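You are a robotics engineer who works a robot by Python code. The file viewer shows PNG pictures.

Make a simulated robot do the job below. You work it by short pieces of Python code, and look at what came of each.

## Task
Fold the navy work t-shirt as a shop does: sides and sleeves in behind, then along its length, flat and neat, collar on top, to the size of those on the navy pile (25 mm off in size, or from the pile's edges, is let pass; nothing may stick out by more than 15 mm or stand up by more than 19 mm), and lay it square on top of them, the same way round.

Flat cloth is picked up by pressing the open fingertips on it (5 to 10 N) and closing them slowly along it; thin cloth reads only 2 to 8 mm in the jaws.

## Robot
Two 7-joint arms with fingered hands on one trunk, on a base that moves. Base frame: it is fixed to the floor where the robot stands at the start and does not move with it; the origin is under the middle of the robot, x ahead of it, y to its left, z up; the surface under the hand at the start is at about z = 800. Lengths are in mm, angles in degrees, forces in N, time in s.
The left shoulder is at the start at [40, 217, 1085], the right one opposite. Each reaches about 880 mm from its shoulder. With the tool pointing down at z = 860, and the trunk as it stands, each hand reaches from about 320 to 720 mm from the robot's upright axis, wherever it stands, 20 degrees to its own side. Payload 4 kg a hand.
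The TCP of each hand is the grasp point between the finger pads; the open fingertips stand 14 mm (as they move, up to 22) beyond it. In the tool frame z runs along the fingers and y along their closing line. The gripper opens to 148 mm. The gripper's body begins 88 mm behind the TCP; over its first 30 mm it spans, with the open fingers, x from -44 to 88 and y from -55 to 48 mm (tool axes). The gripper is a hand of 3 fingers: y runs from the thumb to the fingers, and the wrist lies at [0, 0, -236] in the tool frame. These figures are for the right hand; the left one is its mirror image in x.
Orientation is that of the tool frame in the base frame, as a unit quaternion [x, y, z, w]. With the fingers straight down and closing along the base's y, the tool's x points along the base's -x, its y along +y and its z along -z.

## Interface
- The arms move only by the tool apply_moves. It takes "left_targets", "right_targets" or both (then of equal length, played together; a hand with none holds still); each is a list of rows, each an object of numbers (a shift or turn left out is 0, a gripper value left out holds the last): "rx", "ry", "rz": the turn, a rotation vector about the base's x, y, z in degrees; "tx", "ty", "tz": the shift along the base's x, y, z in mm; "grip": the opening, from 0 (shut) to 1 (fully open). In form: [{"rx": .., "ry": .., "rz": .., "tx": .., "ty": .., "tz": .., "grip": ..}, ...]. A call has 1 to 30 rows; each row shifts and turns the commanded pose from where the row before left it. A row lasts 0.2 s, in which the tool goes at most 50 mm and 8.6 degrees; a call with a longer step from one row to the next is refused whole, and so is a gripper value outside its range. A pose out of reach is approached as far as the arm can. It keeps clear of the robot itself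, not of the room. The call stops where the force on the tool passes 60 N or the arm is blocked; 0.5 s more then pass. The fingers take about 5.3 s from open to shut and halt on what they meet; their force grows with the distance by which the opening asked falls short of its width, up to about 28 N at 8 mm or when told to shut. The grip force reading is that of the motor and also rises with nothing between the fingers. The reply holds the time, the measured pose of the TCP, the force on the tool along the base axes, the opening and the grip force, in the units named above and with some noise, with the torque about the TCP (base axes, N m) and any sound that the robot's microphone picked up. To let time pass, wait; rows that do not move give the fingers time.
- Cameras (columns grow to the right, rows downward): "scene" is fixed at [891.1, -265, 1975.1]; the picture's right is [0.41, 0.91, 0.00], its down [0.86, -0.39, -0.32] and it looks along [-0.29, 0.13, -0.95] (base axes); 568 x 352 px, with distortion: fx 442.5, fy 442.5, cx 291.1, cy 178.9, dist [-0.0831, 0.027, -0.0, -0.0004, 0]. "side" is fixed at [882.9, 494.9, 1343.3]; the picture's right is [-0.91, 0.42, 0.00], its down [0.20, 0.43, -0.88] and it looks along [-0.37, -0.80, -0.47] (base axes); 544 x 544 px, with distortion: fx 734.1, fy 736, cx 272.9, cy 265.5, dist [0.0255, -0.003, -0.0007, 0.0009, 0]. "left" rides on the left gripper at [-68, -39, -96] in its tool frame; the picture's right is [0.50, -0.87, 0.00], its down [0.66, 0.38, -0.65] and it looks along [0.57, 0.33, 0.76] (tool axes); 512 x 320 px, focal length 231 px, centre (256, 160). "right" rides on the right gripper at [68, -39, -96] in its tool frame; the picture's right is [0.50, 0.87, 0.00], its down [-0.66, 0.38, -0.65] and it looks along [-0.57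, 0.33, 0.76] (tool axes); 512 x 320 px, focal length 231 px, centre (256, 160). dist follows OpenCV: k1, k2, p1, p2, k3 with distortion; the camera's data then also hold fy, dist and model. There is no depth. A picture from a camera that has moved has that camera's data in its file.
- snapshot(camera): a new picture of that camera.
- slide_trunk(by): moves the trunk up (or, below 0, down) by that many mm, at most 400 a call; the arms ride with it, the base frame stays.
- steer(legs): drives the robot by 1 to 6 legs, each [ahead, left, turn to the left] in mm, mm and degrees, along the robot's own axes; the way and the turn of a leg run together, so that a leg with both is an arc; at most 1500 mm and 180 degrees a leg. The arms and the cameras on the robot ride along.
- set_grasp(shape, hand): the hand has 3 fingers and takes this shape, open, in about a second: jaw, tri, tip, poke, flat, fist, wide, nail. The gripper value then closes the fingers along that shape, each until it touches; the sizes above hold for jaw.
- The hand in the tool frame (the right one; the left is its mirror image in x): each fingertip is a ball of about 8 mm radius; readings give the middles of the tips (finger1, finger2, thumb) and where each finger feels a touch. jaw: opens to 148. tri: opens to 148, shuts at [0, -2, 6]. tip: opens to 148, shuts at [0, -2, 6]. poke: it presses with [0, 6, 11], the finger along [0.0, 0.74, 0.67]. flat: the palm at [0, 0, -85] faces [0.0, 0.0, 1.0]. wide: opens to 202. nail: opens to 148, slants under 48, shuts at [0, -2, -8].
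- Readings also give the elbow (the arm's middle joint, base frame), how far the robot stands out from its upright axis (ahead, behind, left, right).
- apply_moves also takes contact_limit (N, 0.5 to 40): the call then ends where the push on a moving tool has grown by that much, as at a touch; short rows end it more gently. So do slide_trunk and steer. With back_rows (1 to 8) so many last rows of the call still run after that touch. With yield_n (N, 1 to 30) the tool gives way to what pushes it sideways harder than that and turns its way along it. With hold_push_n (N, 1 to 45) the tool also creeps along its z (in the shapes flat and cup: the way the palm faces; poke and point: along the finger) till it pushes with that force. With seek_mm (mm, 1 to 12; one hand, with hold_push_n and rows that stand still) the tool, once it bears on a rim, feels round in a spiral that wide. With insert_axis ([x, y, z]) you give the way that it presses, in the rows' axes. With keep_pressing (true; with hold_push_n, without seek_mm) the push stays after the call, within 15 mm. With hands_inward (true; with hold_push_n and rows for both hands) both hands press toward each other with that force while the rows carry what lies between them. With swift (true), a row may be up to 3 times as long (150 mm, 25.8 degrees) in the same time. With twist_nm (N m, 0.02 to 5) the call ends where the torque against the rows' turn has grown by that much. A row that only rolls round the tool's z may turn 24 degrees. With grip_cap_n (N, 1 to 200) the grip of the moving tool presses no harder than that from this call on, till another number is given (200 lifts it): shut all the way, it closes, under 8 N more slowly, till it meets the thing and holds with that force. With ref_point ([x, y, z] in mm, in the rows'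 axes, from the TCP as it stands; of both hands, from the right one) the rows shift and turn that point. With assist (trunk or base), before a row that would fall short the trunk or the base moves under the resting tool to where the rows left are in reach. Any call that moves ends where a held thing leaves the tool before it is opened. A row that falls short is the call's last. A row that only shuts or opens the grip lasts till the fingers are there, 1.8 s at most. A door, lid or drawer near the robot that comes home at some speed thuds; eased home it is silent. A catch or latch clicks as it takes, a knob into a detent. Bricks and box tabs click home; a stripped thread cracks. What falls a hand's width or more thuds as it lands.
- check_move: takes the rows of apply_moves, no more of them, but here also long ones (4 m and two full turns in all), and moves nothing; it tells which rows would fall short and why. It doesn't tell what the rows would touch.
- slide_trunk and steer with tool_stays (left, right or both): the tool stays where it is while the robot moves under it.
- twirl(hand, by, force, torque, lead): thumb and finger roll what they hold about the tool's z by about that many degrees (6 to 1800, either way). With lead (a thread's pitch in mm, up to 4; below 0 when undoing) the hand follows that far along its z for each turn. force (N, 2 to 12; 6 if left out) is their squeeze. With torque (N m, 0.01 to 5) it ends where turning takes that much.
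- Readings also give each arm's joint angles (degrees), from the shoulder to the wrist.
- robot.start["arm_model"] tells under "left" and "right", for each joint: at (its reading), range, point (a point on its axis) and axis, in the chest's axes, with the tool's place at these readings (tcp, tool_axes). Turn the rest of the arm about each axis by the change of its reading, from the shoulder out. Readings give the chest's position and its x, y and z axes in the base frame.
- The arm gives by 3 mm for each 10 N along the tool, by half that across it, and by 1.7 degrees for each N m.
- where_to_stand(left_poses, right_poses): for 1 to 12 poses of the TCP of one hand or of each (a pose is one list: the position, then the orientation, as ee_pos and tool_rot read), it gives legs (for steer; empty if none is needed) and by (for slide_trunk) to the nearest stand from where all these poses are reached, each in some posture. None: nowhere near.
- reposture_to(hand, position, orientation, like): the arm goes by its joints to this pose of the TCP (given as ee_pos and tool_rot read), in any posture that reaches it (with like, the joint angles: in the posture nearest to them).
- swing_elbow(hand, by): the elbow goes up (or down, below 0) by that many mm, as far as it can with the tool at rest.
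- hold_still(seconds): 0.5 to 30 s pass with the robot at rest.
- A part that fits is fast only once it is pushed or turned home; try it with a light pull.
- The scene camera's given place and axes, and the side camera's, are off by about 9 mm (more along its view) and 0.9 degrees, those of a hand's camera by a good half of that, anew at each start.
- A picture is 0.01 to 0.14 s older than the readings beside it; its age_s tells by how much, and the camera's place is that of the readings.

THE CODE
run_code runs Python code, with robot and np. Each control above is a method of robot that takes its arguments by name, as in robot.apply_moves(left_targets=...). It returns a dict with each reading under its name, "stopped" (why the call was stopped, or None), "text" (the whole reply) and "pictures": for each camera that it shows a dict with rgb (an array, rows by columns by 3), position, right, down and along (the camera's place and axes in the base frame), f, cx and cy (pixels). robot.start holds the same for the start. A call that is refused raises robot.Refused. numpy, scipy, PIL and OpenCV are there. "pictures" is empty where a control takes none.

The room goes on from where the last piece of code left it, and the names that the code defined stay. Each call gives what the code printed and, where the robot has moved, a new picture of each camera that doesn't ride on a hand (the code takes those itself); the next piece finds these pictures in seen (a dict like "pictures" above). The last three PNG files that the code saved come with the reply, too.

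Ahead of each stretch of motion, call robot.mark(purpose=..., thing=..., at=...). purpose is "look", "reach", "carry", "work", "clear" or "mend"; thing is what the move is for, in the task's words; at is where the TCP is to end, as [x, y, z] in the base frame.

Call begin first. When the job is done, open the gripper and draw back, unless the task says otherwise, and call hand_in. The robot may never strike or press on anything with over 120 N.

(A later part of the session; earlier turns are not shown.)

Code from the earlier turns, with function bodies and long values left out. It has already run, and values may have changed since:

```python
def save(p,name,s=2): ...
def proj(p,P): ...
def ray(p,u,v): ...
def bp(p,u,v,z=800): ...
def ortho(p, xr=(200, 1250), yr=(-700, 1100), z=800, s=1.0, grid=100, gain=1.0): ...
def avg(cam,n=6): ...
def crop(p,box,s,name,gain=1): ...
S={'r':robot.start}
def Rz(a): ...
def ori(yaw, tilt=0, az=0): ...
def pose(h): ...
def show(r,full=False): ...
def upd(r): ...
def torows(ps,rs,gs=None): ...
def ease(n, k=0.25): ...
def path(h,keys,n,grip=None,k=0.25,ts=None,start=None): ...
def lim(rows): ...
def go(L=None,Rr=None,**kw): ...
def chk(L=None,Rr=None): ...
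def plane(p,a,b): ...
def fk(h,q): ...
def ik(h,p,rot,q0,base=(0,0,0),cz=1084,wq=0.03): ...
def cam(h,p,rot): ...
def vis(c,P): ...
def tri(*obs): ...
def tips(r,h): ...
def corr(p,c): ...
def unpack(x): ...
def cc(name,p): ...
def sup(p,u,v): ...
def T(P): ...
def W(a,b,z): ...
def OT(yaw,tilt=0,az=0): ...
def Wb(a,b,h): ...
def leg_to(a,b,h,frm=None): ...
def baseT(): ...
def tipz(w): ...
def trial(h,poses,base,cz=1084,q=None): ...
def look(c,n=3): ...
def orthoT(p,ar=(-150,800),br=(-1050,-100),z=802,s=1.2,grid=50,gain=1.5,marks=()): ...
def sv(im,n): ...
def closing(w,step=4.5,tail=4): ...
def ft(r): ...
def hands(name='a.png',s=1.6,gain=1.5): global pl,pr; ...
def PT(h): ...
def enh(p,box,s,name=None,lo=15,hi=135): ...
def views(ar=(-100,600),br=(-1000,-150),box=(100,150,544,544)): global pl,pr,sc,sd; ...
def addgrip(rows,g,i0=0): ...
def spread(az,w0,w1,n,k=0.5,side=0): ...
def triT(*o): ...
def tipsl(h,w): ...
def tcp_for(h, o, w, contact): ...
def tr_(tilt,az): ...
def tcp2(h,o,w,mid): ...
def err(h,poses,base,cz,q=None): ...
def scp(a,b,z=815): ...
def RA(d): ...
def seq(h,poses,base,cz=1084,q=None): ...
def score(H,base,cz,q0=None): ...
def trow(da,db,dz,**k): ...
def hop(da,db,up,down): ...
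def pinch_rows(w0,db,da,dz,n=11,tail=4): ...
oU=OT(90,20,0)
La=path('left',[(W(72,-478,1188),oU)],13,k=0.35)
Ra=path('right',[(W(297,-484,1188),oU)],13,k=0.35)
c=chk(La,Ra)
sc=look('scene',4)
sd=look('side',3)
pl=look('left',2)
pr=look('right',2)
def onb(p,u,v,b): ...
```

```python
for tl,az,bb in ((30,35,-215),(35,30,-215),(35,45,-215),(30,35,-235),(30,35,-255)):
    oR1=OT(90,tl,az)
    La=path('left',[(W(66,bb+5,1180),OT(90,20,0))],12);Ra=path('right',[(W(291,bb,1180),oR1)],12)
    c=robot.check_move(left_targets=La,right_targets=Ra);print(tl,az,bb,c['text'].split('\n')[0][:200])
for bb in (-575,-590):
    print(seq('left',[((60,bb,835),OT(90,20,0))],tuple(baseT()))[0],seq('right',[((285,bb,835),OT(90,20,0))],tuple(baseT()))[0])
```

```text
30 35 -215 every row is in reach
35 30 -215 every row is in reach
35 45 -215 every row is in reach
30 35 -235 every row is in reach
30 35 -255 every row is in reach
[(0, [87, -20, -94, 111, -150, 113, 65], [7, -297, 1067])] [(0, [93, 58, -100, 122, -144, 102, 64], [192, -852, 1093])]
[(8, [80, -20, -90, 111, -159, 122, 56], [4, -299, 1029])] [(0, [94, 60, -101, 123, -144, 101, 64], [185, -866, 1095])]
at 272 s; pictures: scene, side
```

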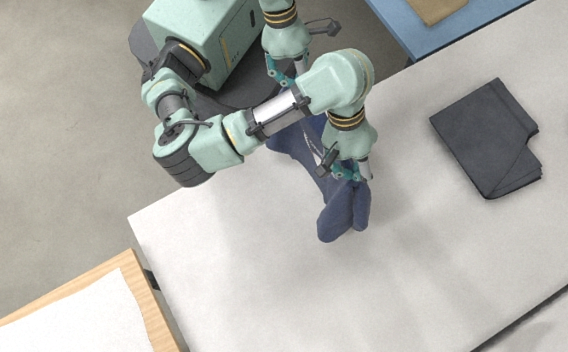

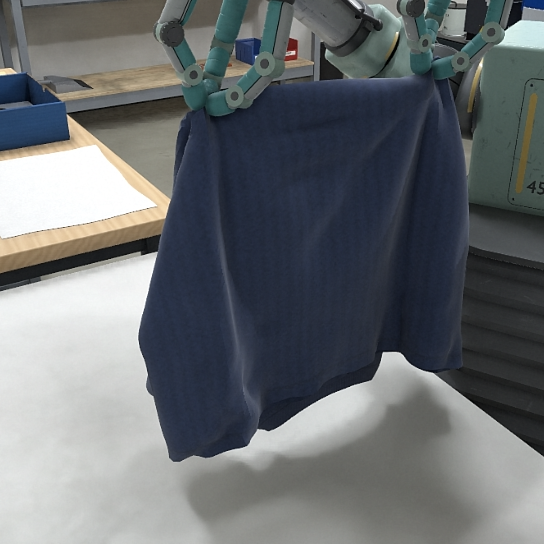

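```python
robot.mark(purpose='mend',thing='navy work t-shirt',at=[float(x) for x in W(88,-570,838)])
oR1=OT(90,34,32)
La=path('left',[(W(88,-212,1182),oU)],14,k=0.45);Ra=path('right',[(W(313,-217,1182),oR1)],14,k=0.45)
sL=(W(88,-212,1182),oU);sR=(W(313,-217,1182),oR1)
La+=path('left',[(W(88,-270,1135),oU),(W(88,-420,990),oU)],12,start=sL,k=0.35)
Ra+=path('right',[(W(313,-275,1135),OT(90,30,26)),(W(313,-425,990),OT(90,22,8))],12,start=sR,k=0.35)
print(lim(La),lim(Ra));c=chk(La,Ra)
if 'every row is in reach' in c['text']:
    r=go(La,Ra)
    views(ar=(-100,450),br=(-750,-50),box=(130,100,544,544))
```

```text
(np.float64(31.5), np.float64(0.0)) (np.float64(31.5), np.float64(2.1))
every row is in reach
left fingertips at the last pose, as now bent (base frame): [[467.0, -2.0, 987.0], [476.0, -15.0, 992.0], [482.0, -7.0, 991.0]]
right fingertips at the last pose, as now bent (base frame): [[697.0, 1.0, 987.0], [694.0, 17.0, 989.0], [705.0, 10.0, 991.0]]
t 278.1 stopped None
  left [471.0, -8.6, 990.1] zyx [ 95.9   0.1 -19.6] F [0.9, 2.0, 3.4] w 13.9 gf 27.7 elb [307.0, 247.0, 1177.0]
  right [695.8, 8.9, 989.4] zyx [ 96.6  -3.2 -21.9] F [-2.5, -1.6, 3.5] w 16.8 gf 28.0 elb [625.0, -292.0, 1177.0]
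  base [111.7, -161.1, 35.2] chest [118.0, -159.1, 1083.4] out [610.0, 280.0, 290.0, 470.0]
at 278 s; pictures: scene, side, a.png, b.png, c.png
```

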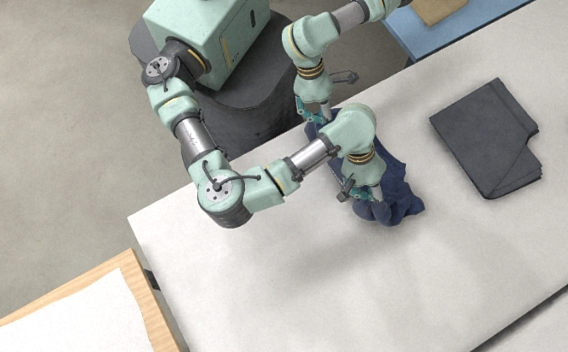

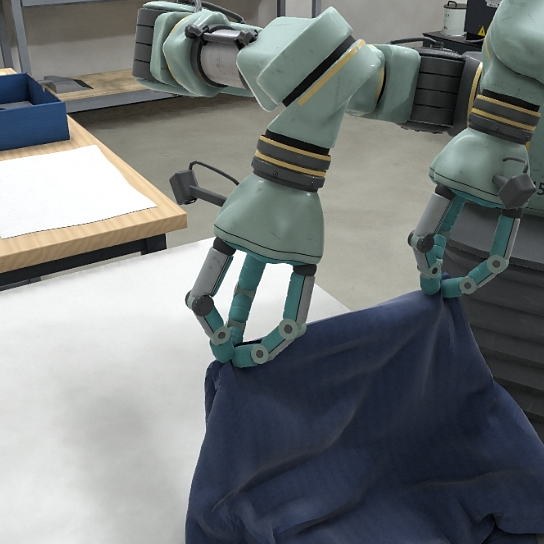

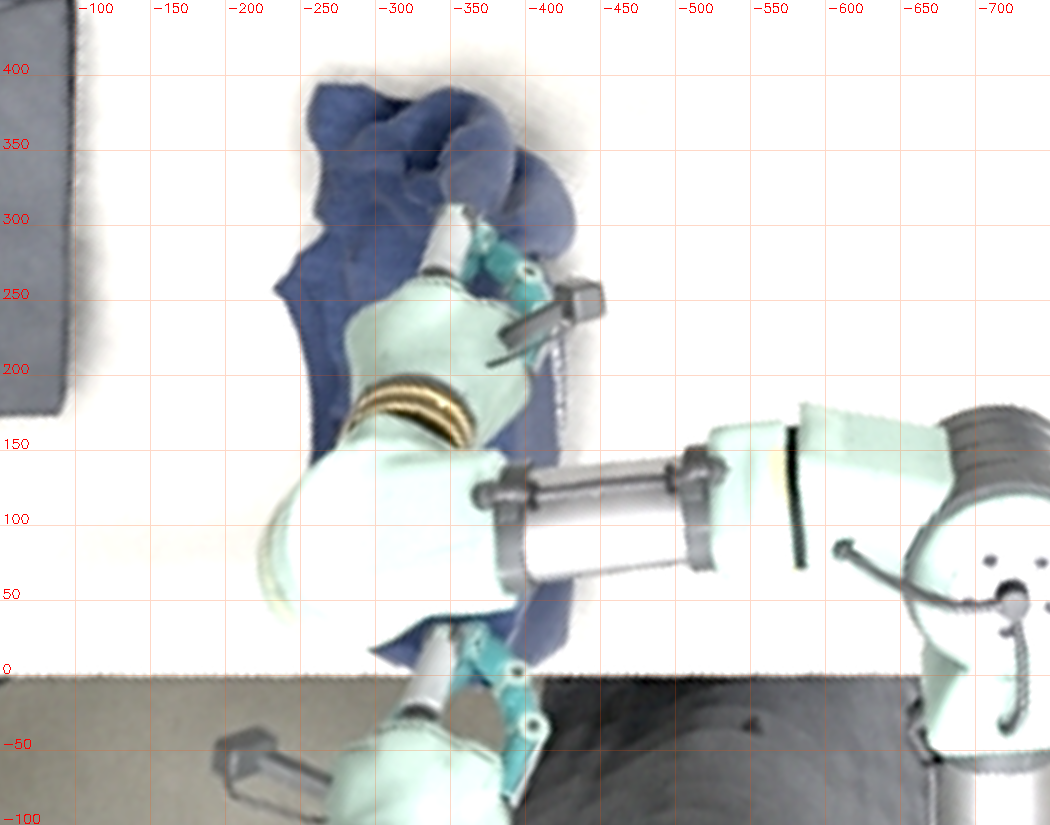

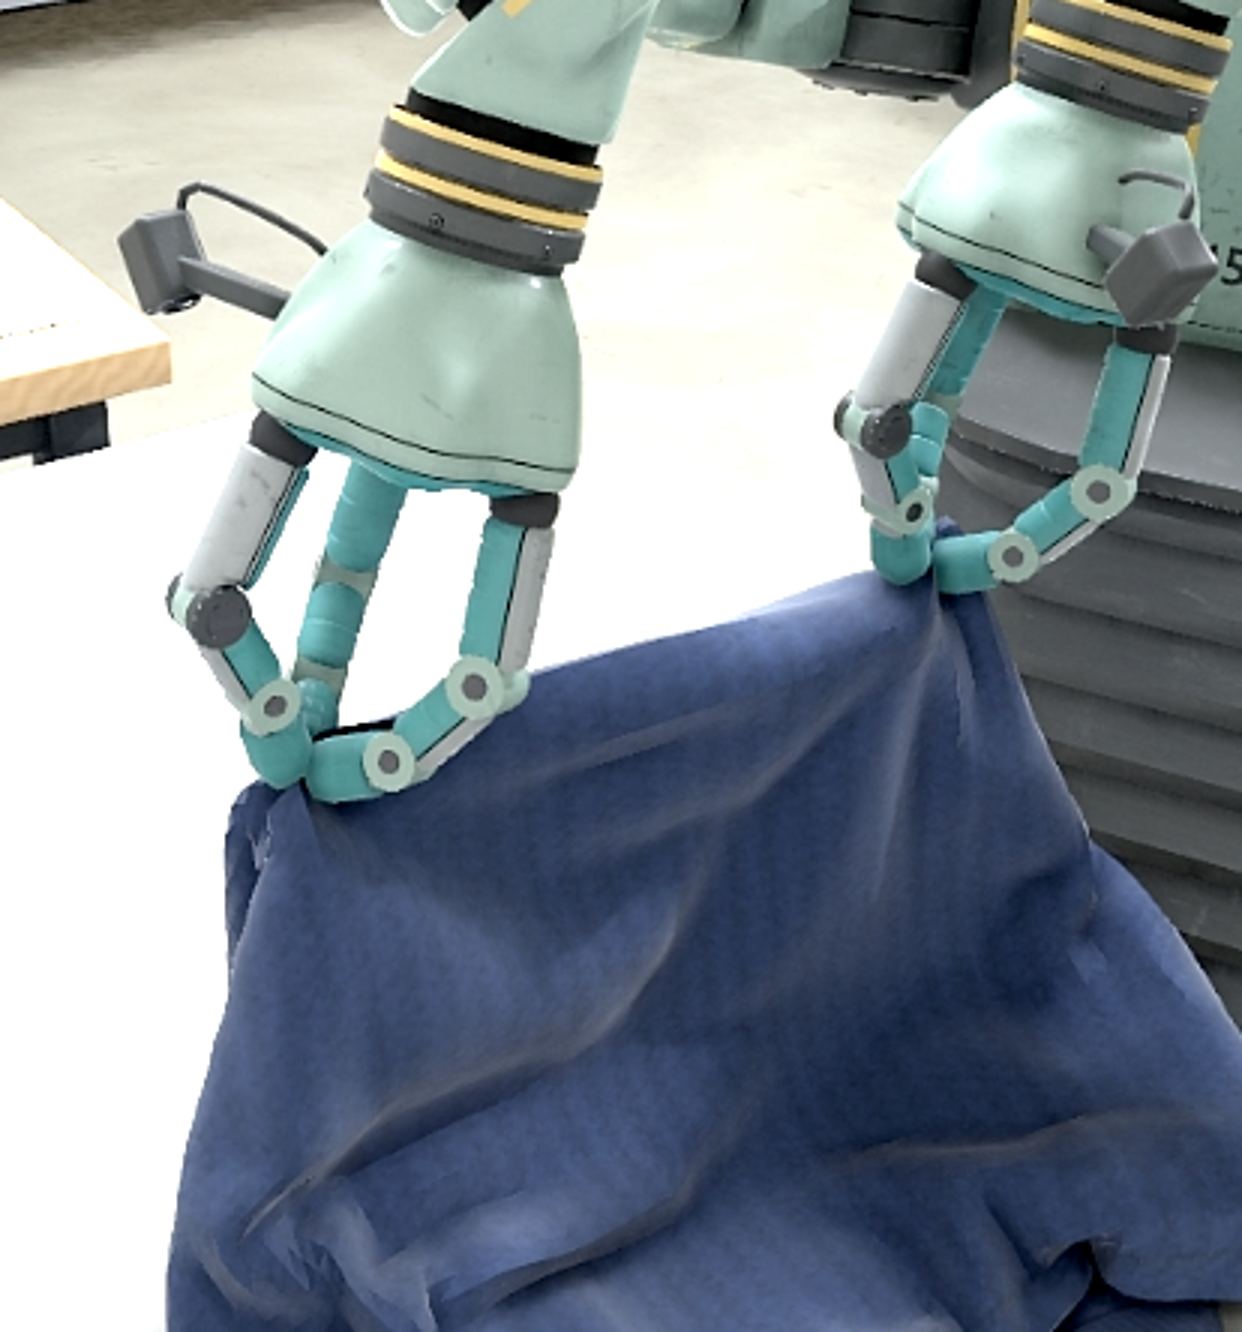

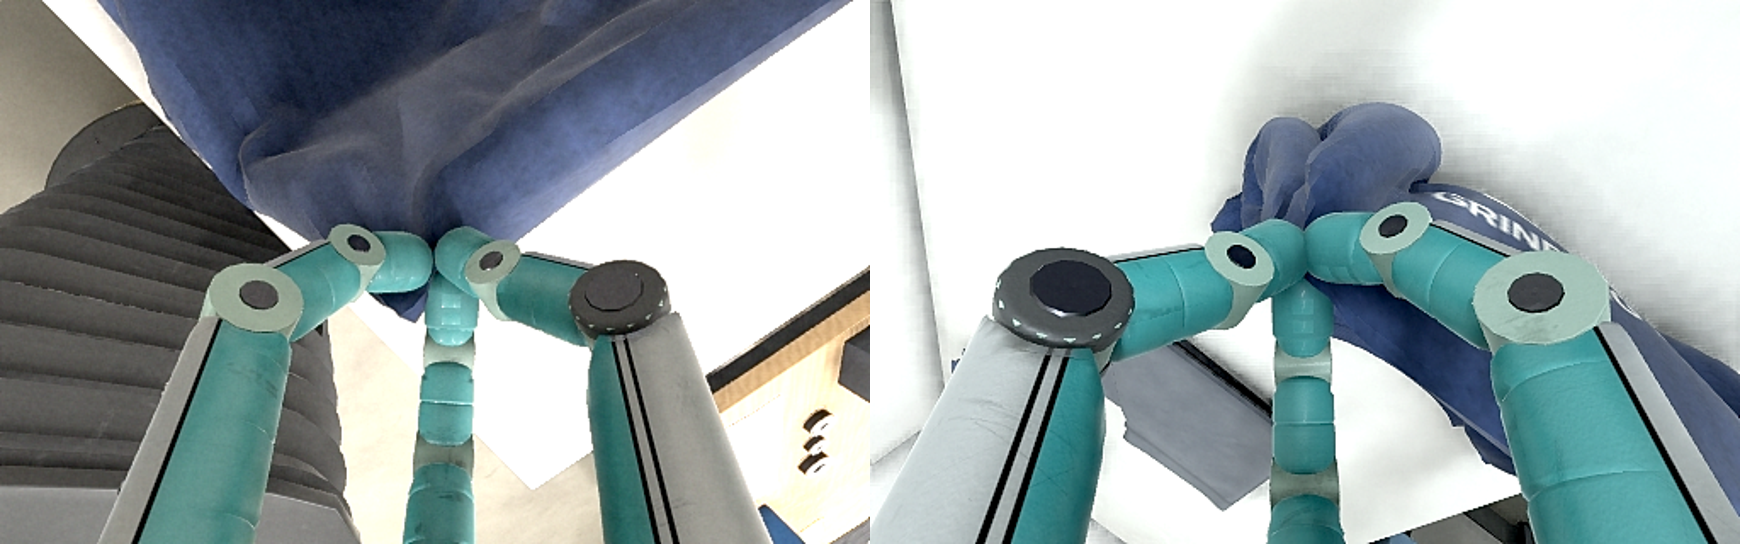

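```python
oD=RA(12)*OT(90,18,0)
La=path('left',[(W(88,-520,905),RA(6)*oU),(W(88,-590,836),oD)],11);Ra=path('right',[(W(313,-525,905),RA(6)*oU),(W(313,-595,836),oD)],11)
print(lim(La),lim(Ra));c=chk(La,Ra)
if 'every row is in reach' in c['text']:
    r=go(La,Ra)
    views(ar=(-100,480),br=(-750,-50),box=(100,230,544,544))
```

```text
(np.float64(25.4), np.float64(1.6)) (np.float64(25.4), np.float64(1.6))
left hand would fall short: row 9, 10, 11 (row 9: joint 2 at its end (1 is at the shoulder); short by 13.0 mm and 1.0 degrees; no clear posture reaches the last pose from here; it does with the base -71.0 mm ahead and -71.0 to the left; it does with the tool turned by [-9.0, -11.0, -5.0] degrees about the base axes; with assist the robot looks for a place from which the rows are in reach)
left fingertips at the last pose, as now bent (base frame): [[483.0, -170.0, 835.0], [493.0, -184.0, 836.0], [499.0, -177.0, 837.0]]
right fingertips at the last pose, as now bent (base frame): [[713.0, -168.0, 833.0], [710.0, -153.0, 837.0], [722.0, -160.0, 837.0]]
at 278 s; pictures: scene, side
```

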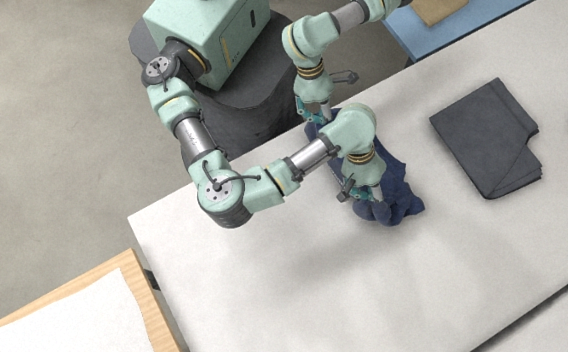

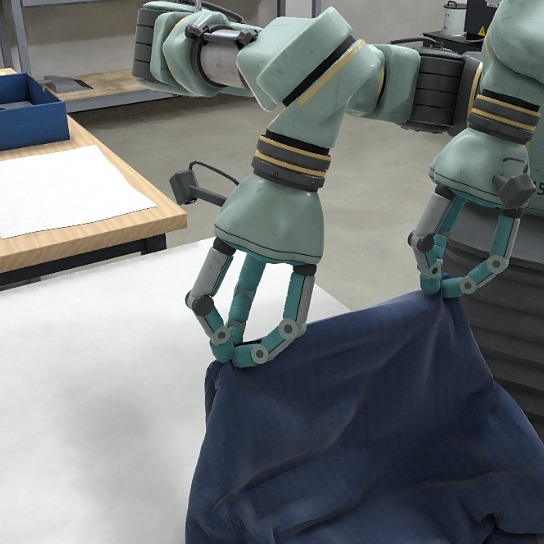

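```python
La=path('left',[(W(88,-520,905),oU),(W(88,-585,836),RA(-3)*oU)],11);Ra=path('right',[(W(313,-525,905),RA(4)*oU),(W(313,-590,836),RA(8)*oU)],11)
c=chk(La,Ra)
if 'every row is in reach' in c['text']:
    r=go(La,Ra)
    views(ar=(-100,480),br=(-750,-50),box=(100,230,544,544))
```

```text
every row is in reach
left fingertips at the last pose, as now bent (base frame): [[483.0, -166.0, 833.0], [492.0, -179.0, 838.0], [498.0, -171.0, 837.0]]
right fingertips at the last pose, as now bent (base frame): [[713.0, -164.0, 833.0], [710.0, -148.0, 836.0], [721.0, -155.0, 837.0]]
t 281.0 stopped None
  left [487.2, -172.1, 836.5] zyx [ 95.5   2.8 -20.1] F [0.1, 2.9, 3.9] w 13.9 gf 28.0 elb [380.0, 109.0, 1070.0]
  right [711.4, -155.5, 836.7] zyx [ 95.6  -7.7 -20.1] F [-1.8, -1.7, 3.7] w 16.8 gf 28.3 elb [603.0, -470.0, 1075.0]
  base [111.7, -161.1, 35.2] chest [118.2, -161.2, 1083.4] out [530.0, 280.0, 280.0, 610.0]
at 281 s; pictures: scene, side, a.png, b.png, c.png
```

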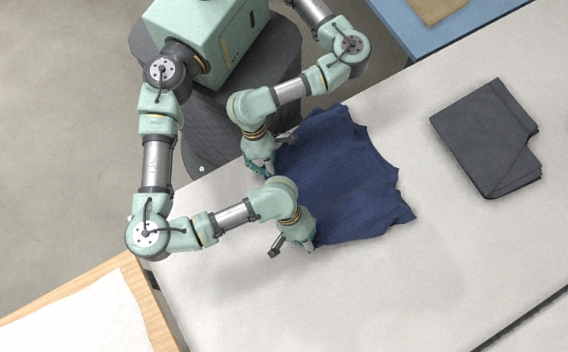

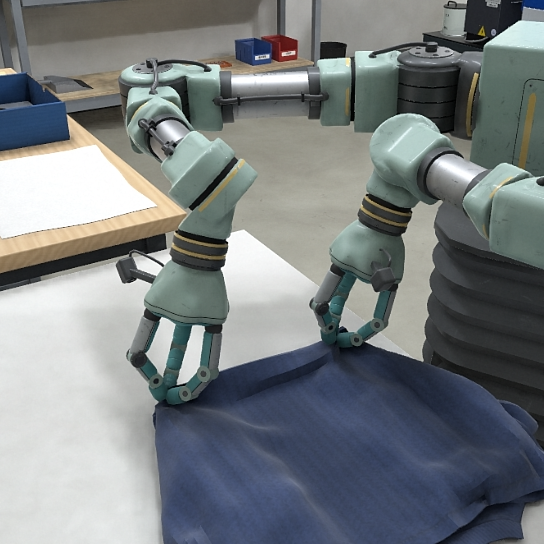

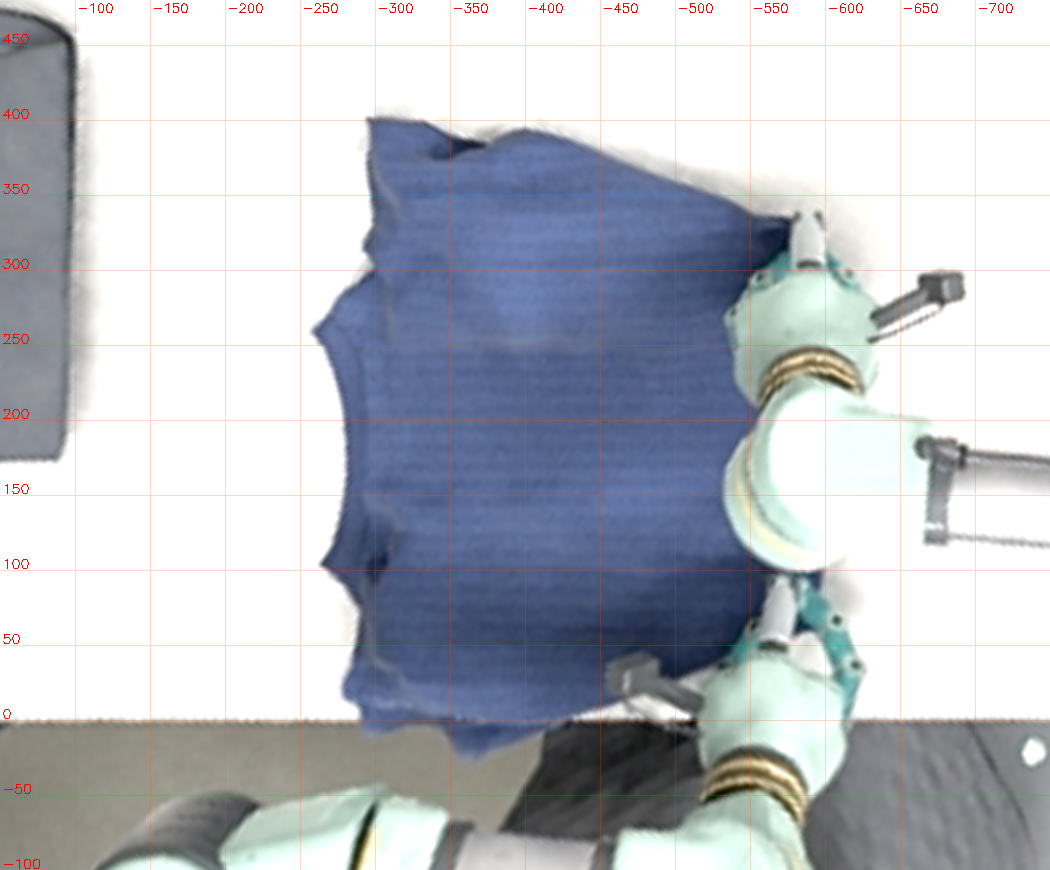

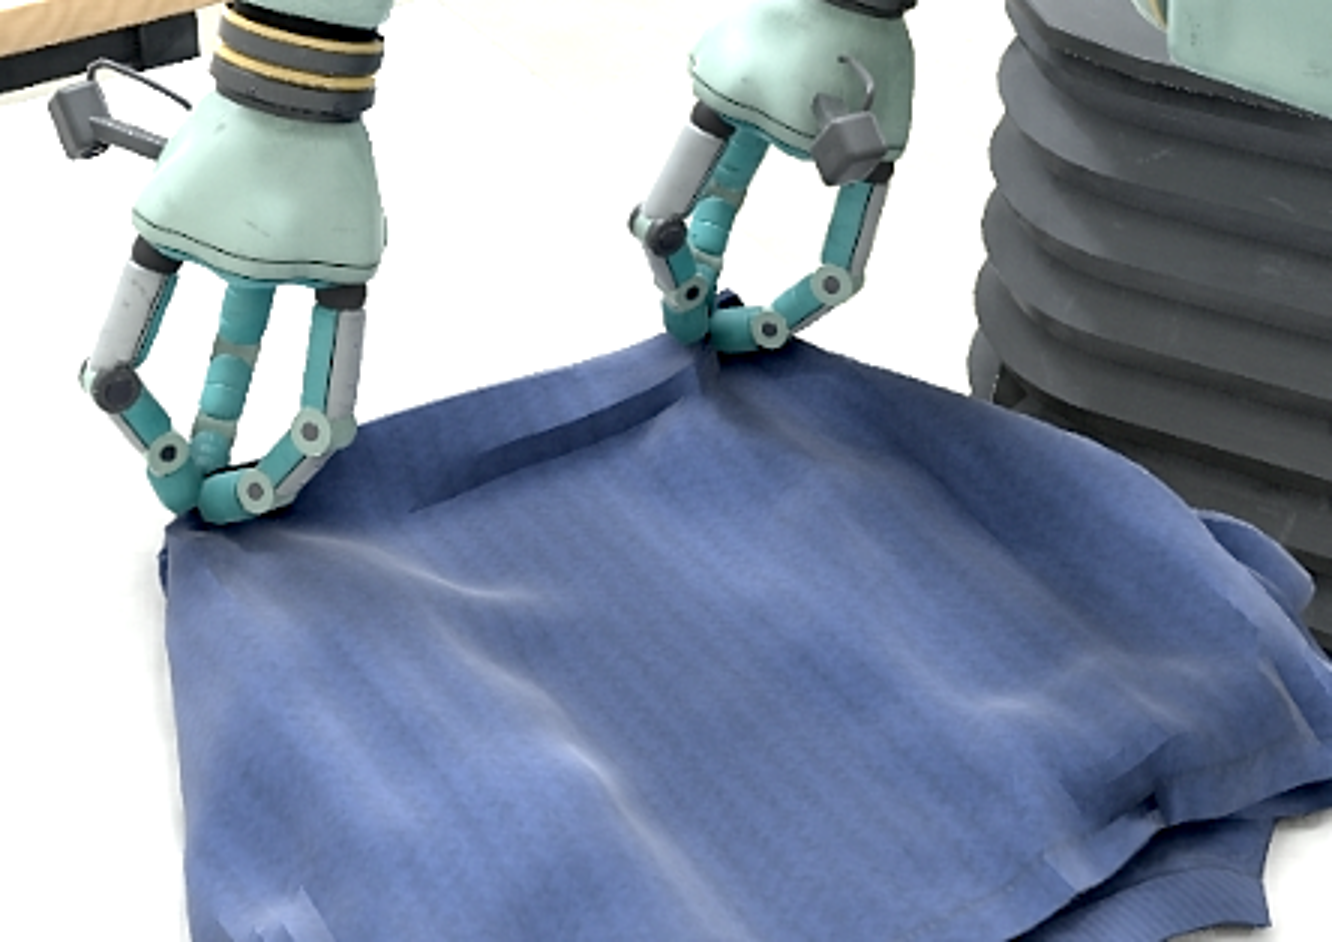

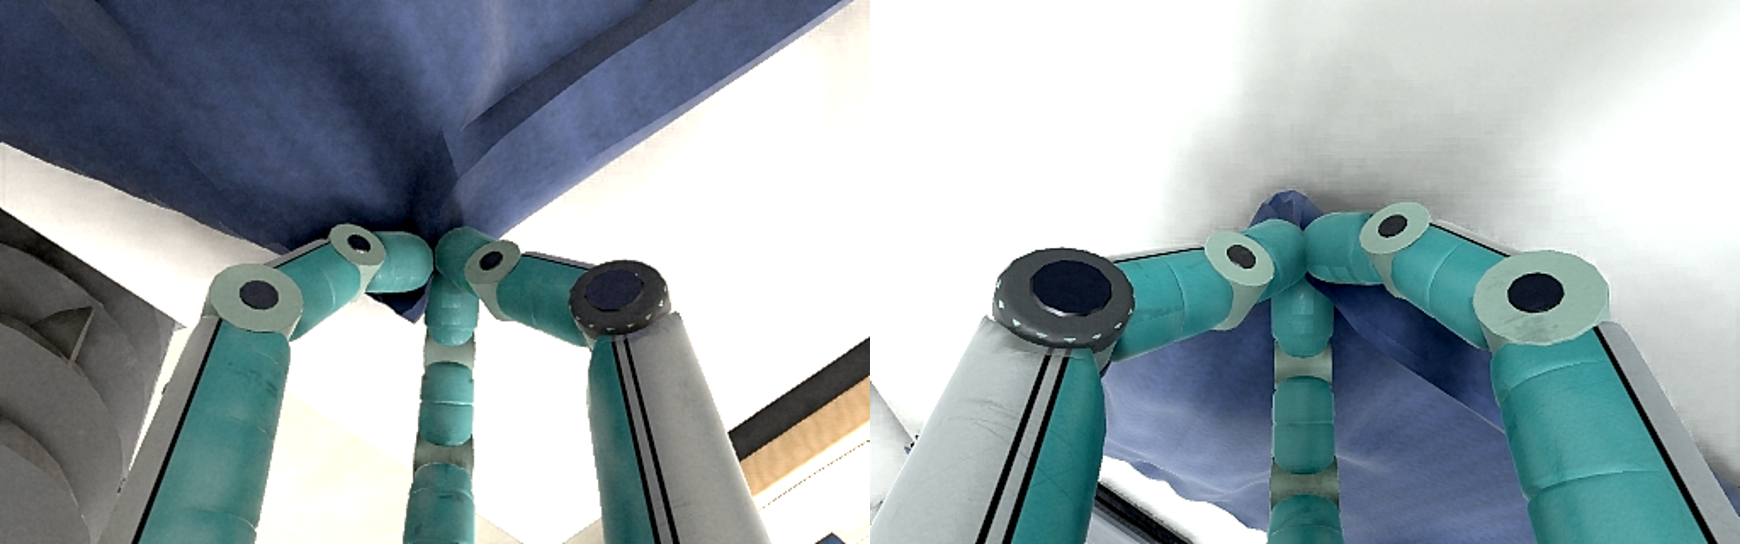

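```python
robot.mark(purpose='mend',thing='navy work t-shirt',at=[float(x) for x in W(25,-320,875)])
La=[];Ra=[]
for w in (20,26,32,38):
    La.append(trow(0,0,1,grip=w/148));Ra.append(trow(0,0,1,grip=w/148))
pL=PT('left')+[0,0,4];pRr=PT('right')+[0,0,4]
oHL=OT(90,14,0);oHR=OT(90,20,10)
La+=addgrip(path('left',[(W(pL[0],pL[1]+5,880),None),(W(35,-335,885),oHL)],13,start=(W(*pL),pose('left')[1])),44/148)
Ra+=addgrip(path('right',[(W(pRr[0],pRr[1]+5,880),None),(W(375,-335,885),oHR)],13,start=(W(*pRr),pose('right')[1])),44/148)
print(lim(La),lim(Ra));c=chk(La,Ra)
if 'every row is in reach' in c['text']:
    r=go(La,Ra)
    views(ar=(-100,480),br=(-750,-50),box=(100,230,544,544))
    tl=[T(x) for x in tips(S['r'],'left')];tr=[T(x) for x in tips(S['r'],'right')]
    sv(np.hstack([orthoT(pl,(-50,130),(-420,-240),z=810,s=4,grid=20,gain=1.8,marks=tl),orthoT(pr,(260,440),(-420,-240),z=808,s=4,grid=20,gain=1.5,marks=tr)]),'b.png')
```

```text
(np.float64(38.6), np.float64(0.7)) (np.float64(39.6), np.float64(0.5))
every row is in reach
left fingertips at the last pose, as now bent (base frame): [[406.0, 77.0, 882.0], [416.0, 64.0, 886.0], [422.0, 72.0, 884.0]]
right fingertips at the last pose, as now bent (base frame): [[750.0, 96.0, 882.0], [747.0, 111.0, 884.0], [759.0, 104.0, 886.0]]
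t 285.5 stopped None
  left [410.5, 71.4, 884.9] zyx [ 95.5   0.4 -14.3] F [0.4, 1.9, 3.1] w 42.2 gf 0.0 elb [248.0, 325.0, 1106.0]
  right [749.2, 104.0, 884.7] zyx [ 95.8  -3.5 -19.8] F [-1.2, -2.0, 3.3] w 41.9 gf 0.0 elb [617.0, -196.0, 1105.0]
  base [111.7, -161.1, 35.2] chest [117.7, -158.2, 1084.4] out [720.0, 280.0, 380.0, 390.0]
at 286 s; pictures: scene, side, a.png, c.png, b.png
```

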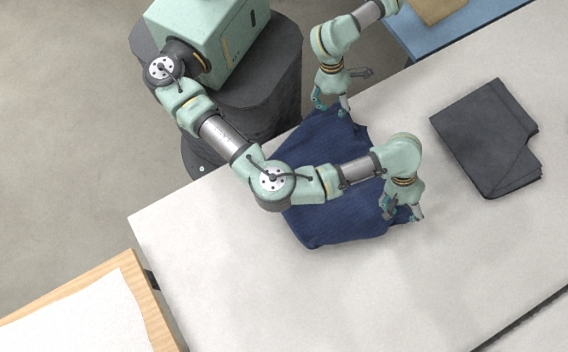

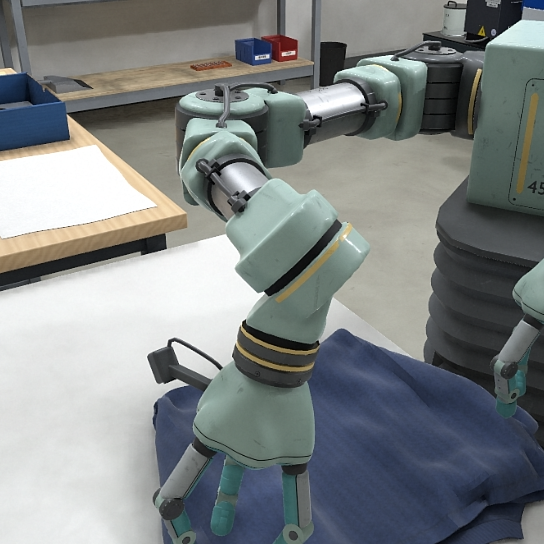

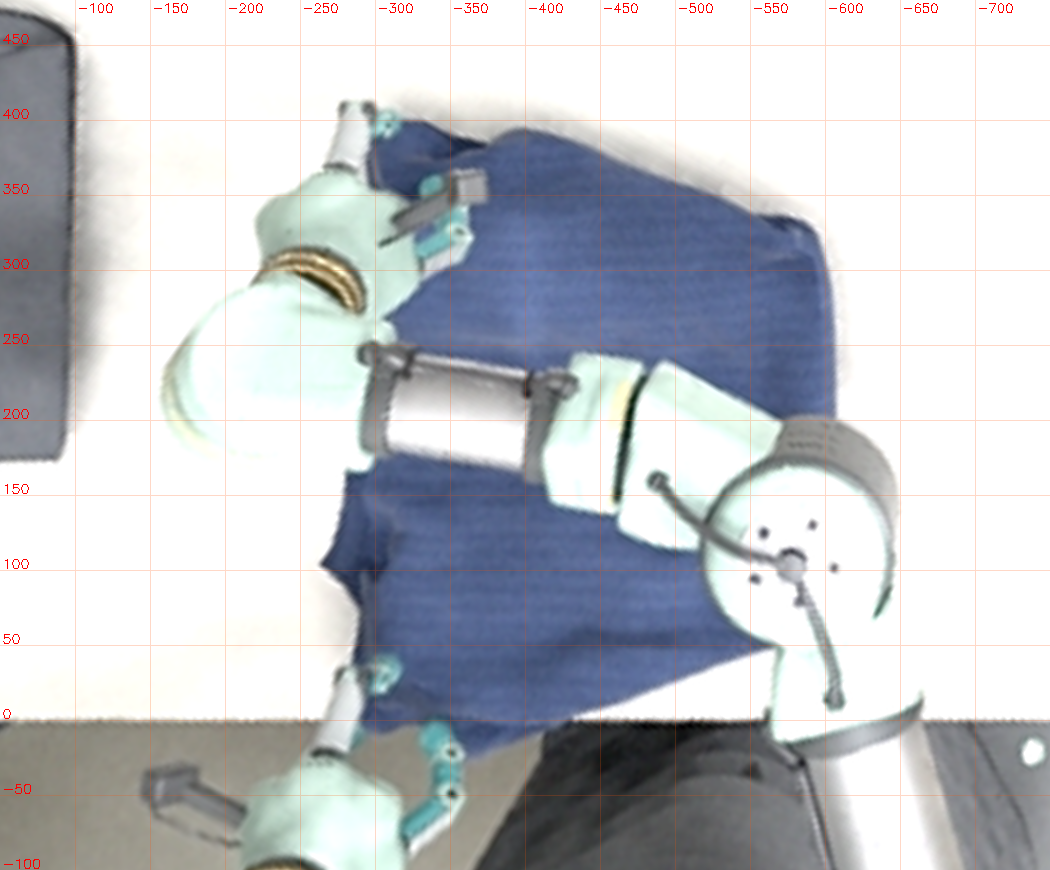

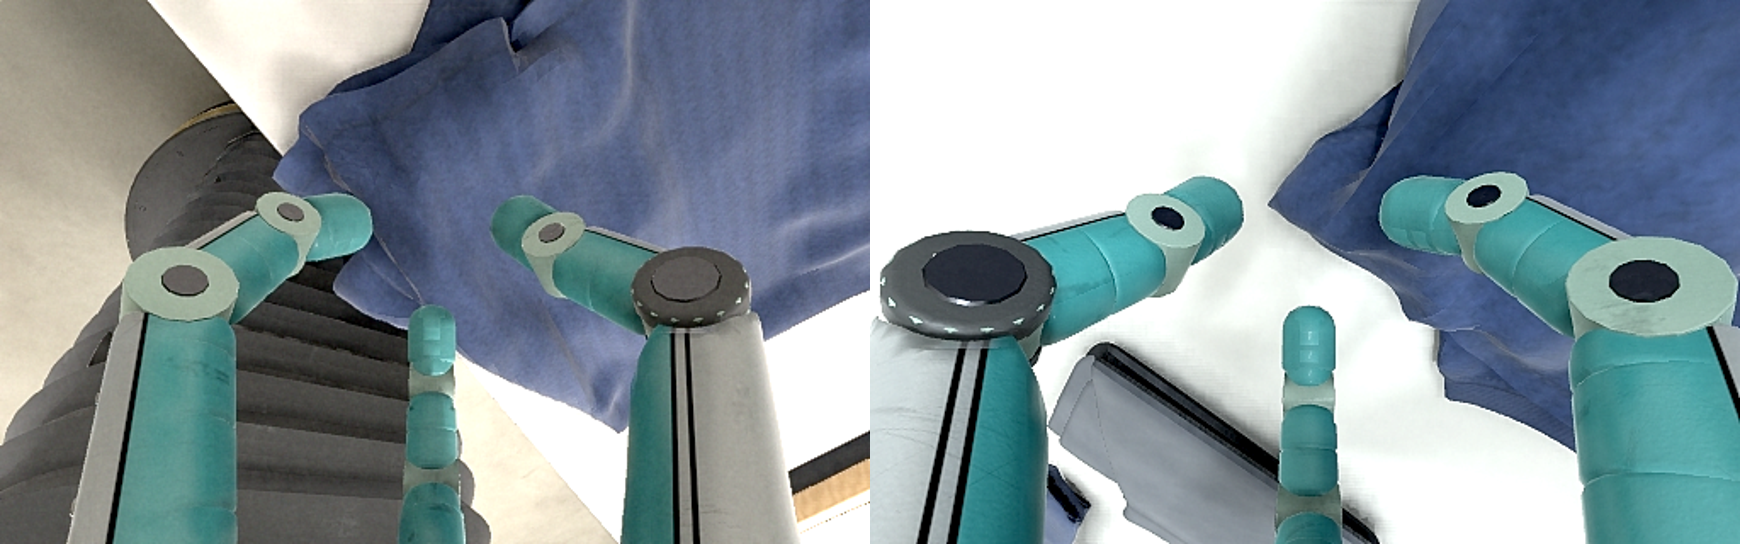

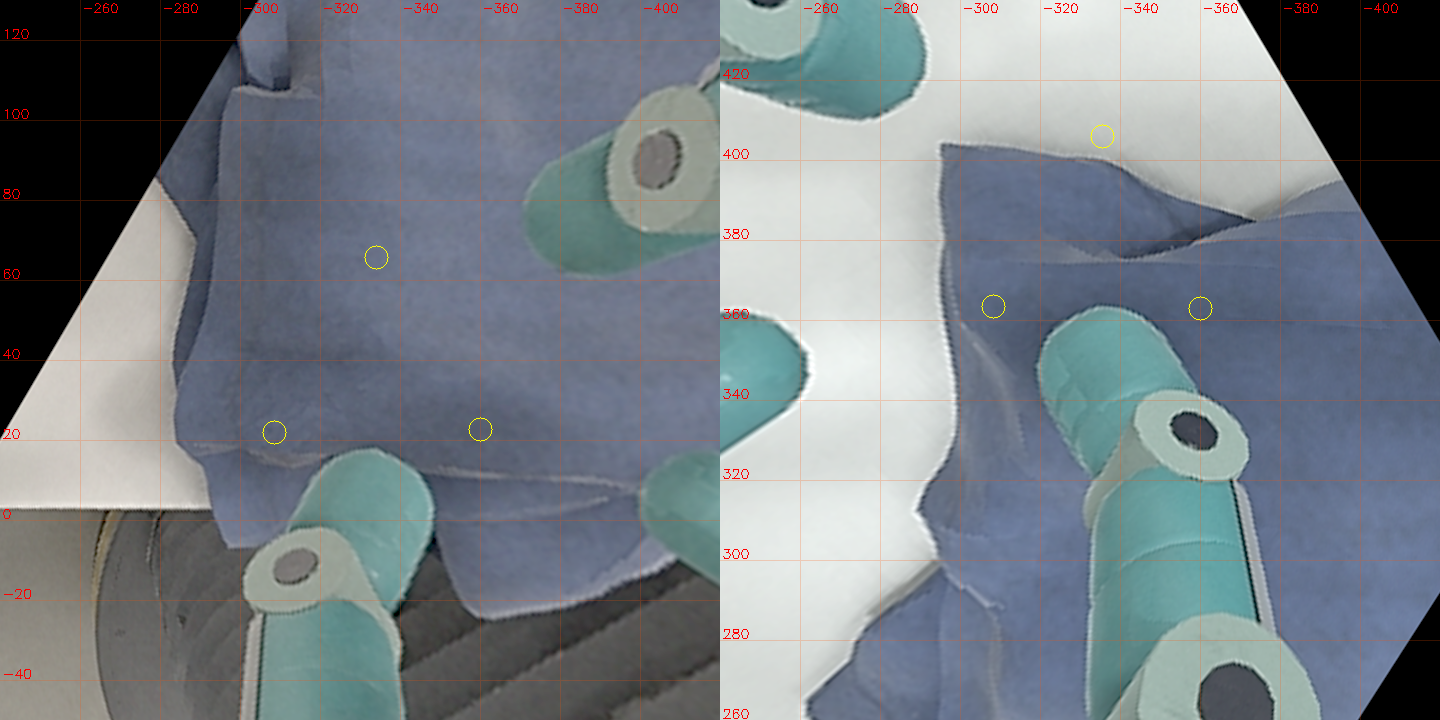

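```python
oHL=OT(90,18,0);oHR=OT(90,20,0)
gL=(12,-320);gR=(390,-326)
La=addgrip(path('left',[(tcp2('left',oHL,38,W(*gL,835)),oHL),(tcp2('left',oHL,38,W(*gL,800)),oHL)],9)+[trow(0,0,0)]*2,38/148)
Ra=addgrip(path('right',[(tcp2('right',oHR,38,W(*gR,835)),oHR),(tcp2('right',oHR,38,W(*gR,799)),oHR)],9)+[trow(0,0,0)]*2,38/148)
c=chk(La,Ra)
if 'every row is in reach' in c['text']:
    r=go(La,Ra);ft(r)
    print(np.round([T(x) for x in tips(r,'left')],1),np.round([T(x) for x in tips(r,'right')],1))
    views(ar=(-100,480),br=(-750,-50),box=(100,230,544,544))
```

```text
every row is in reach
left fingertips at the last pose, as now bent (base frame): [[383.0, 109.0, 808.0], [388.0, 57.0, 808.0], [428.0, 87.0, 822.0]]
right fingertips at the last pose, as now bent (base frame): [[765.0, 88.0, 806.0], [759.0, 140.0, 806.0], [804.0, 118.0, 822.0]]
t 288.4 stopped None
  left [396.6, 83.8, 820.7] zyx [ 95.4  -0.  -18. ] F [-0.7, 1.2, 10.8] w 37.6 gf 0.1 elb [229.0, 338.0, 1059.0]
  right [773.0, 116.0, 820.5] zyx [ 95.9  -0.2 -19.8] F [-1.7, -1.9, 10.3] w 37.6 gf 0.1 elb [603.0, -160.0, 1068.0]
  base [111.7, -161.1, 35.2] chest [116.2, -158.8, 1084.5] out [750.0, 280.0, 400.0, 350.0]
['left_finger_force: 0.1', 'left_fingertips: [[-24.3, 12.3, 5.7], [22.3, 12.0, 5.1], [0.1, -27.5, 5.6]]', 'right_finger_force: 0.1', 'right_fingertips: [[22.8, 13.4, 6.3], [-20.9, 11.7, 6.0], [0.6, -26.9, 5.6]]']
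[[  12.6 -296.6  811.5]
 [  12.6 -343.2  812.1]
 [  50.3 -321.1  823.9]] [[ 389.9 -348.2  809.9]
 [ 391.1 -304.5  811. ]
 [ 427.4 -325.9  824.4]]
at 288 s; pictures: scene, side, a.png, b.png, c.png
```

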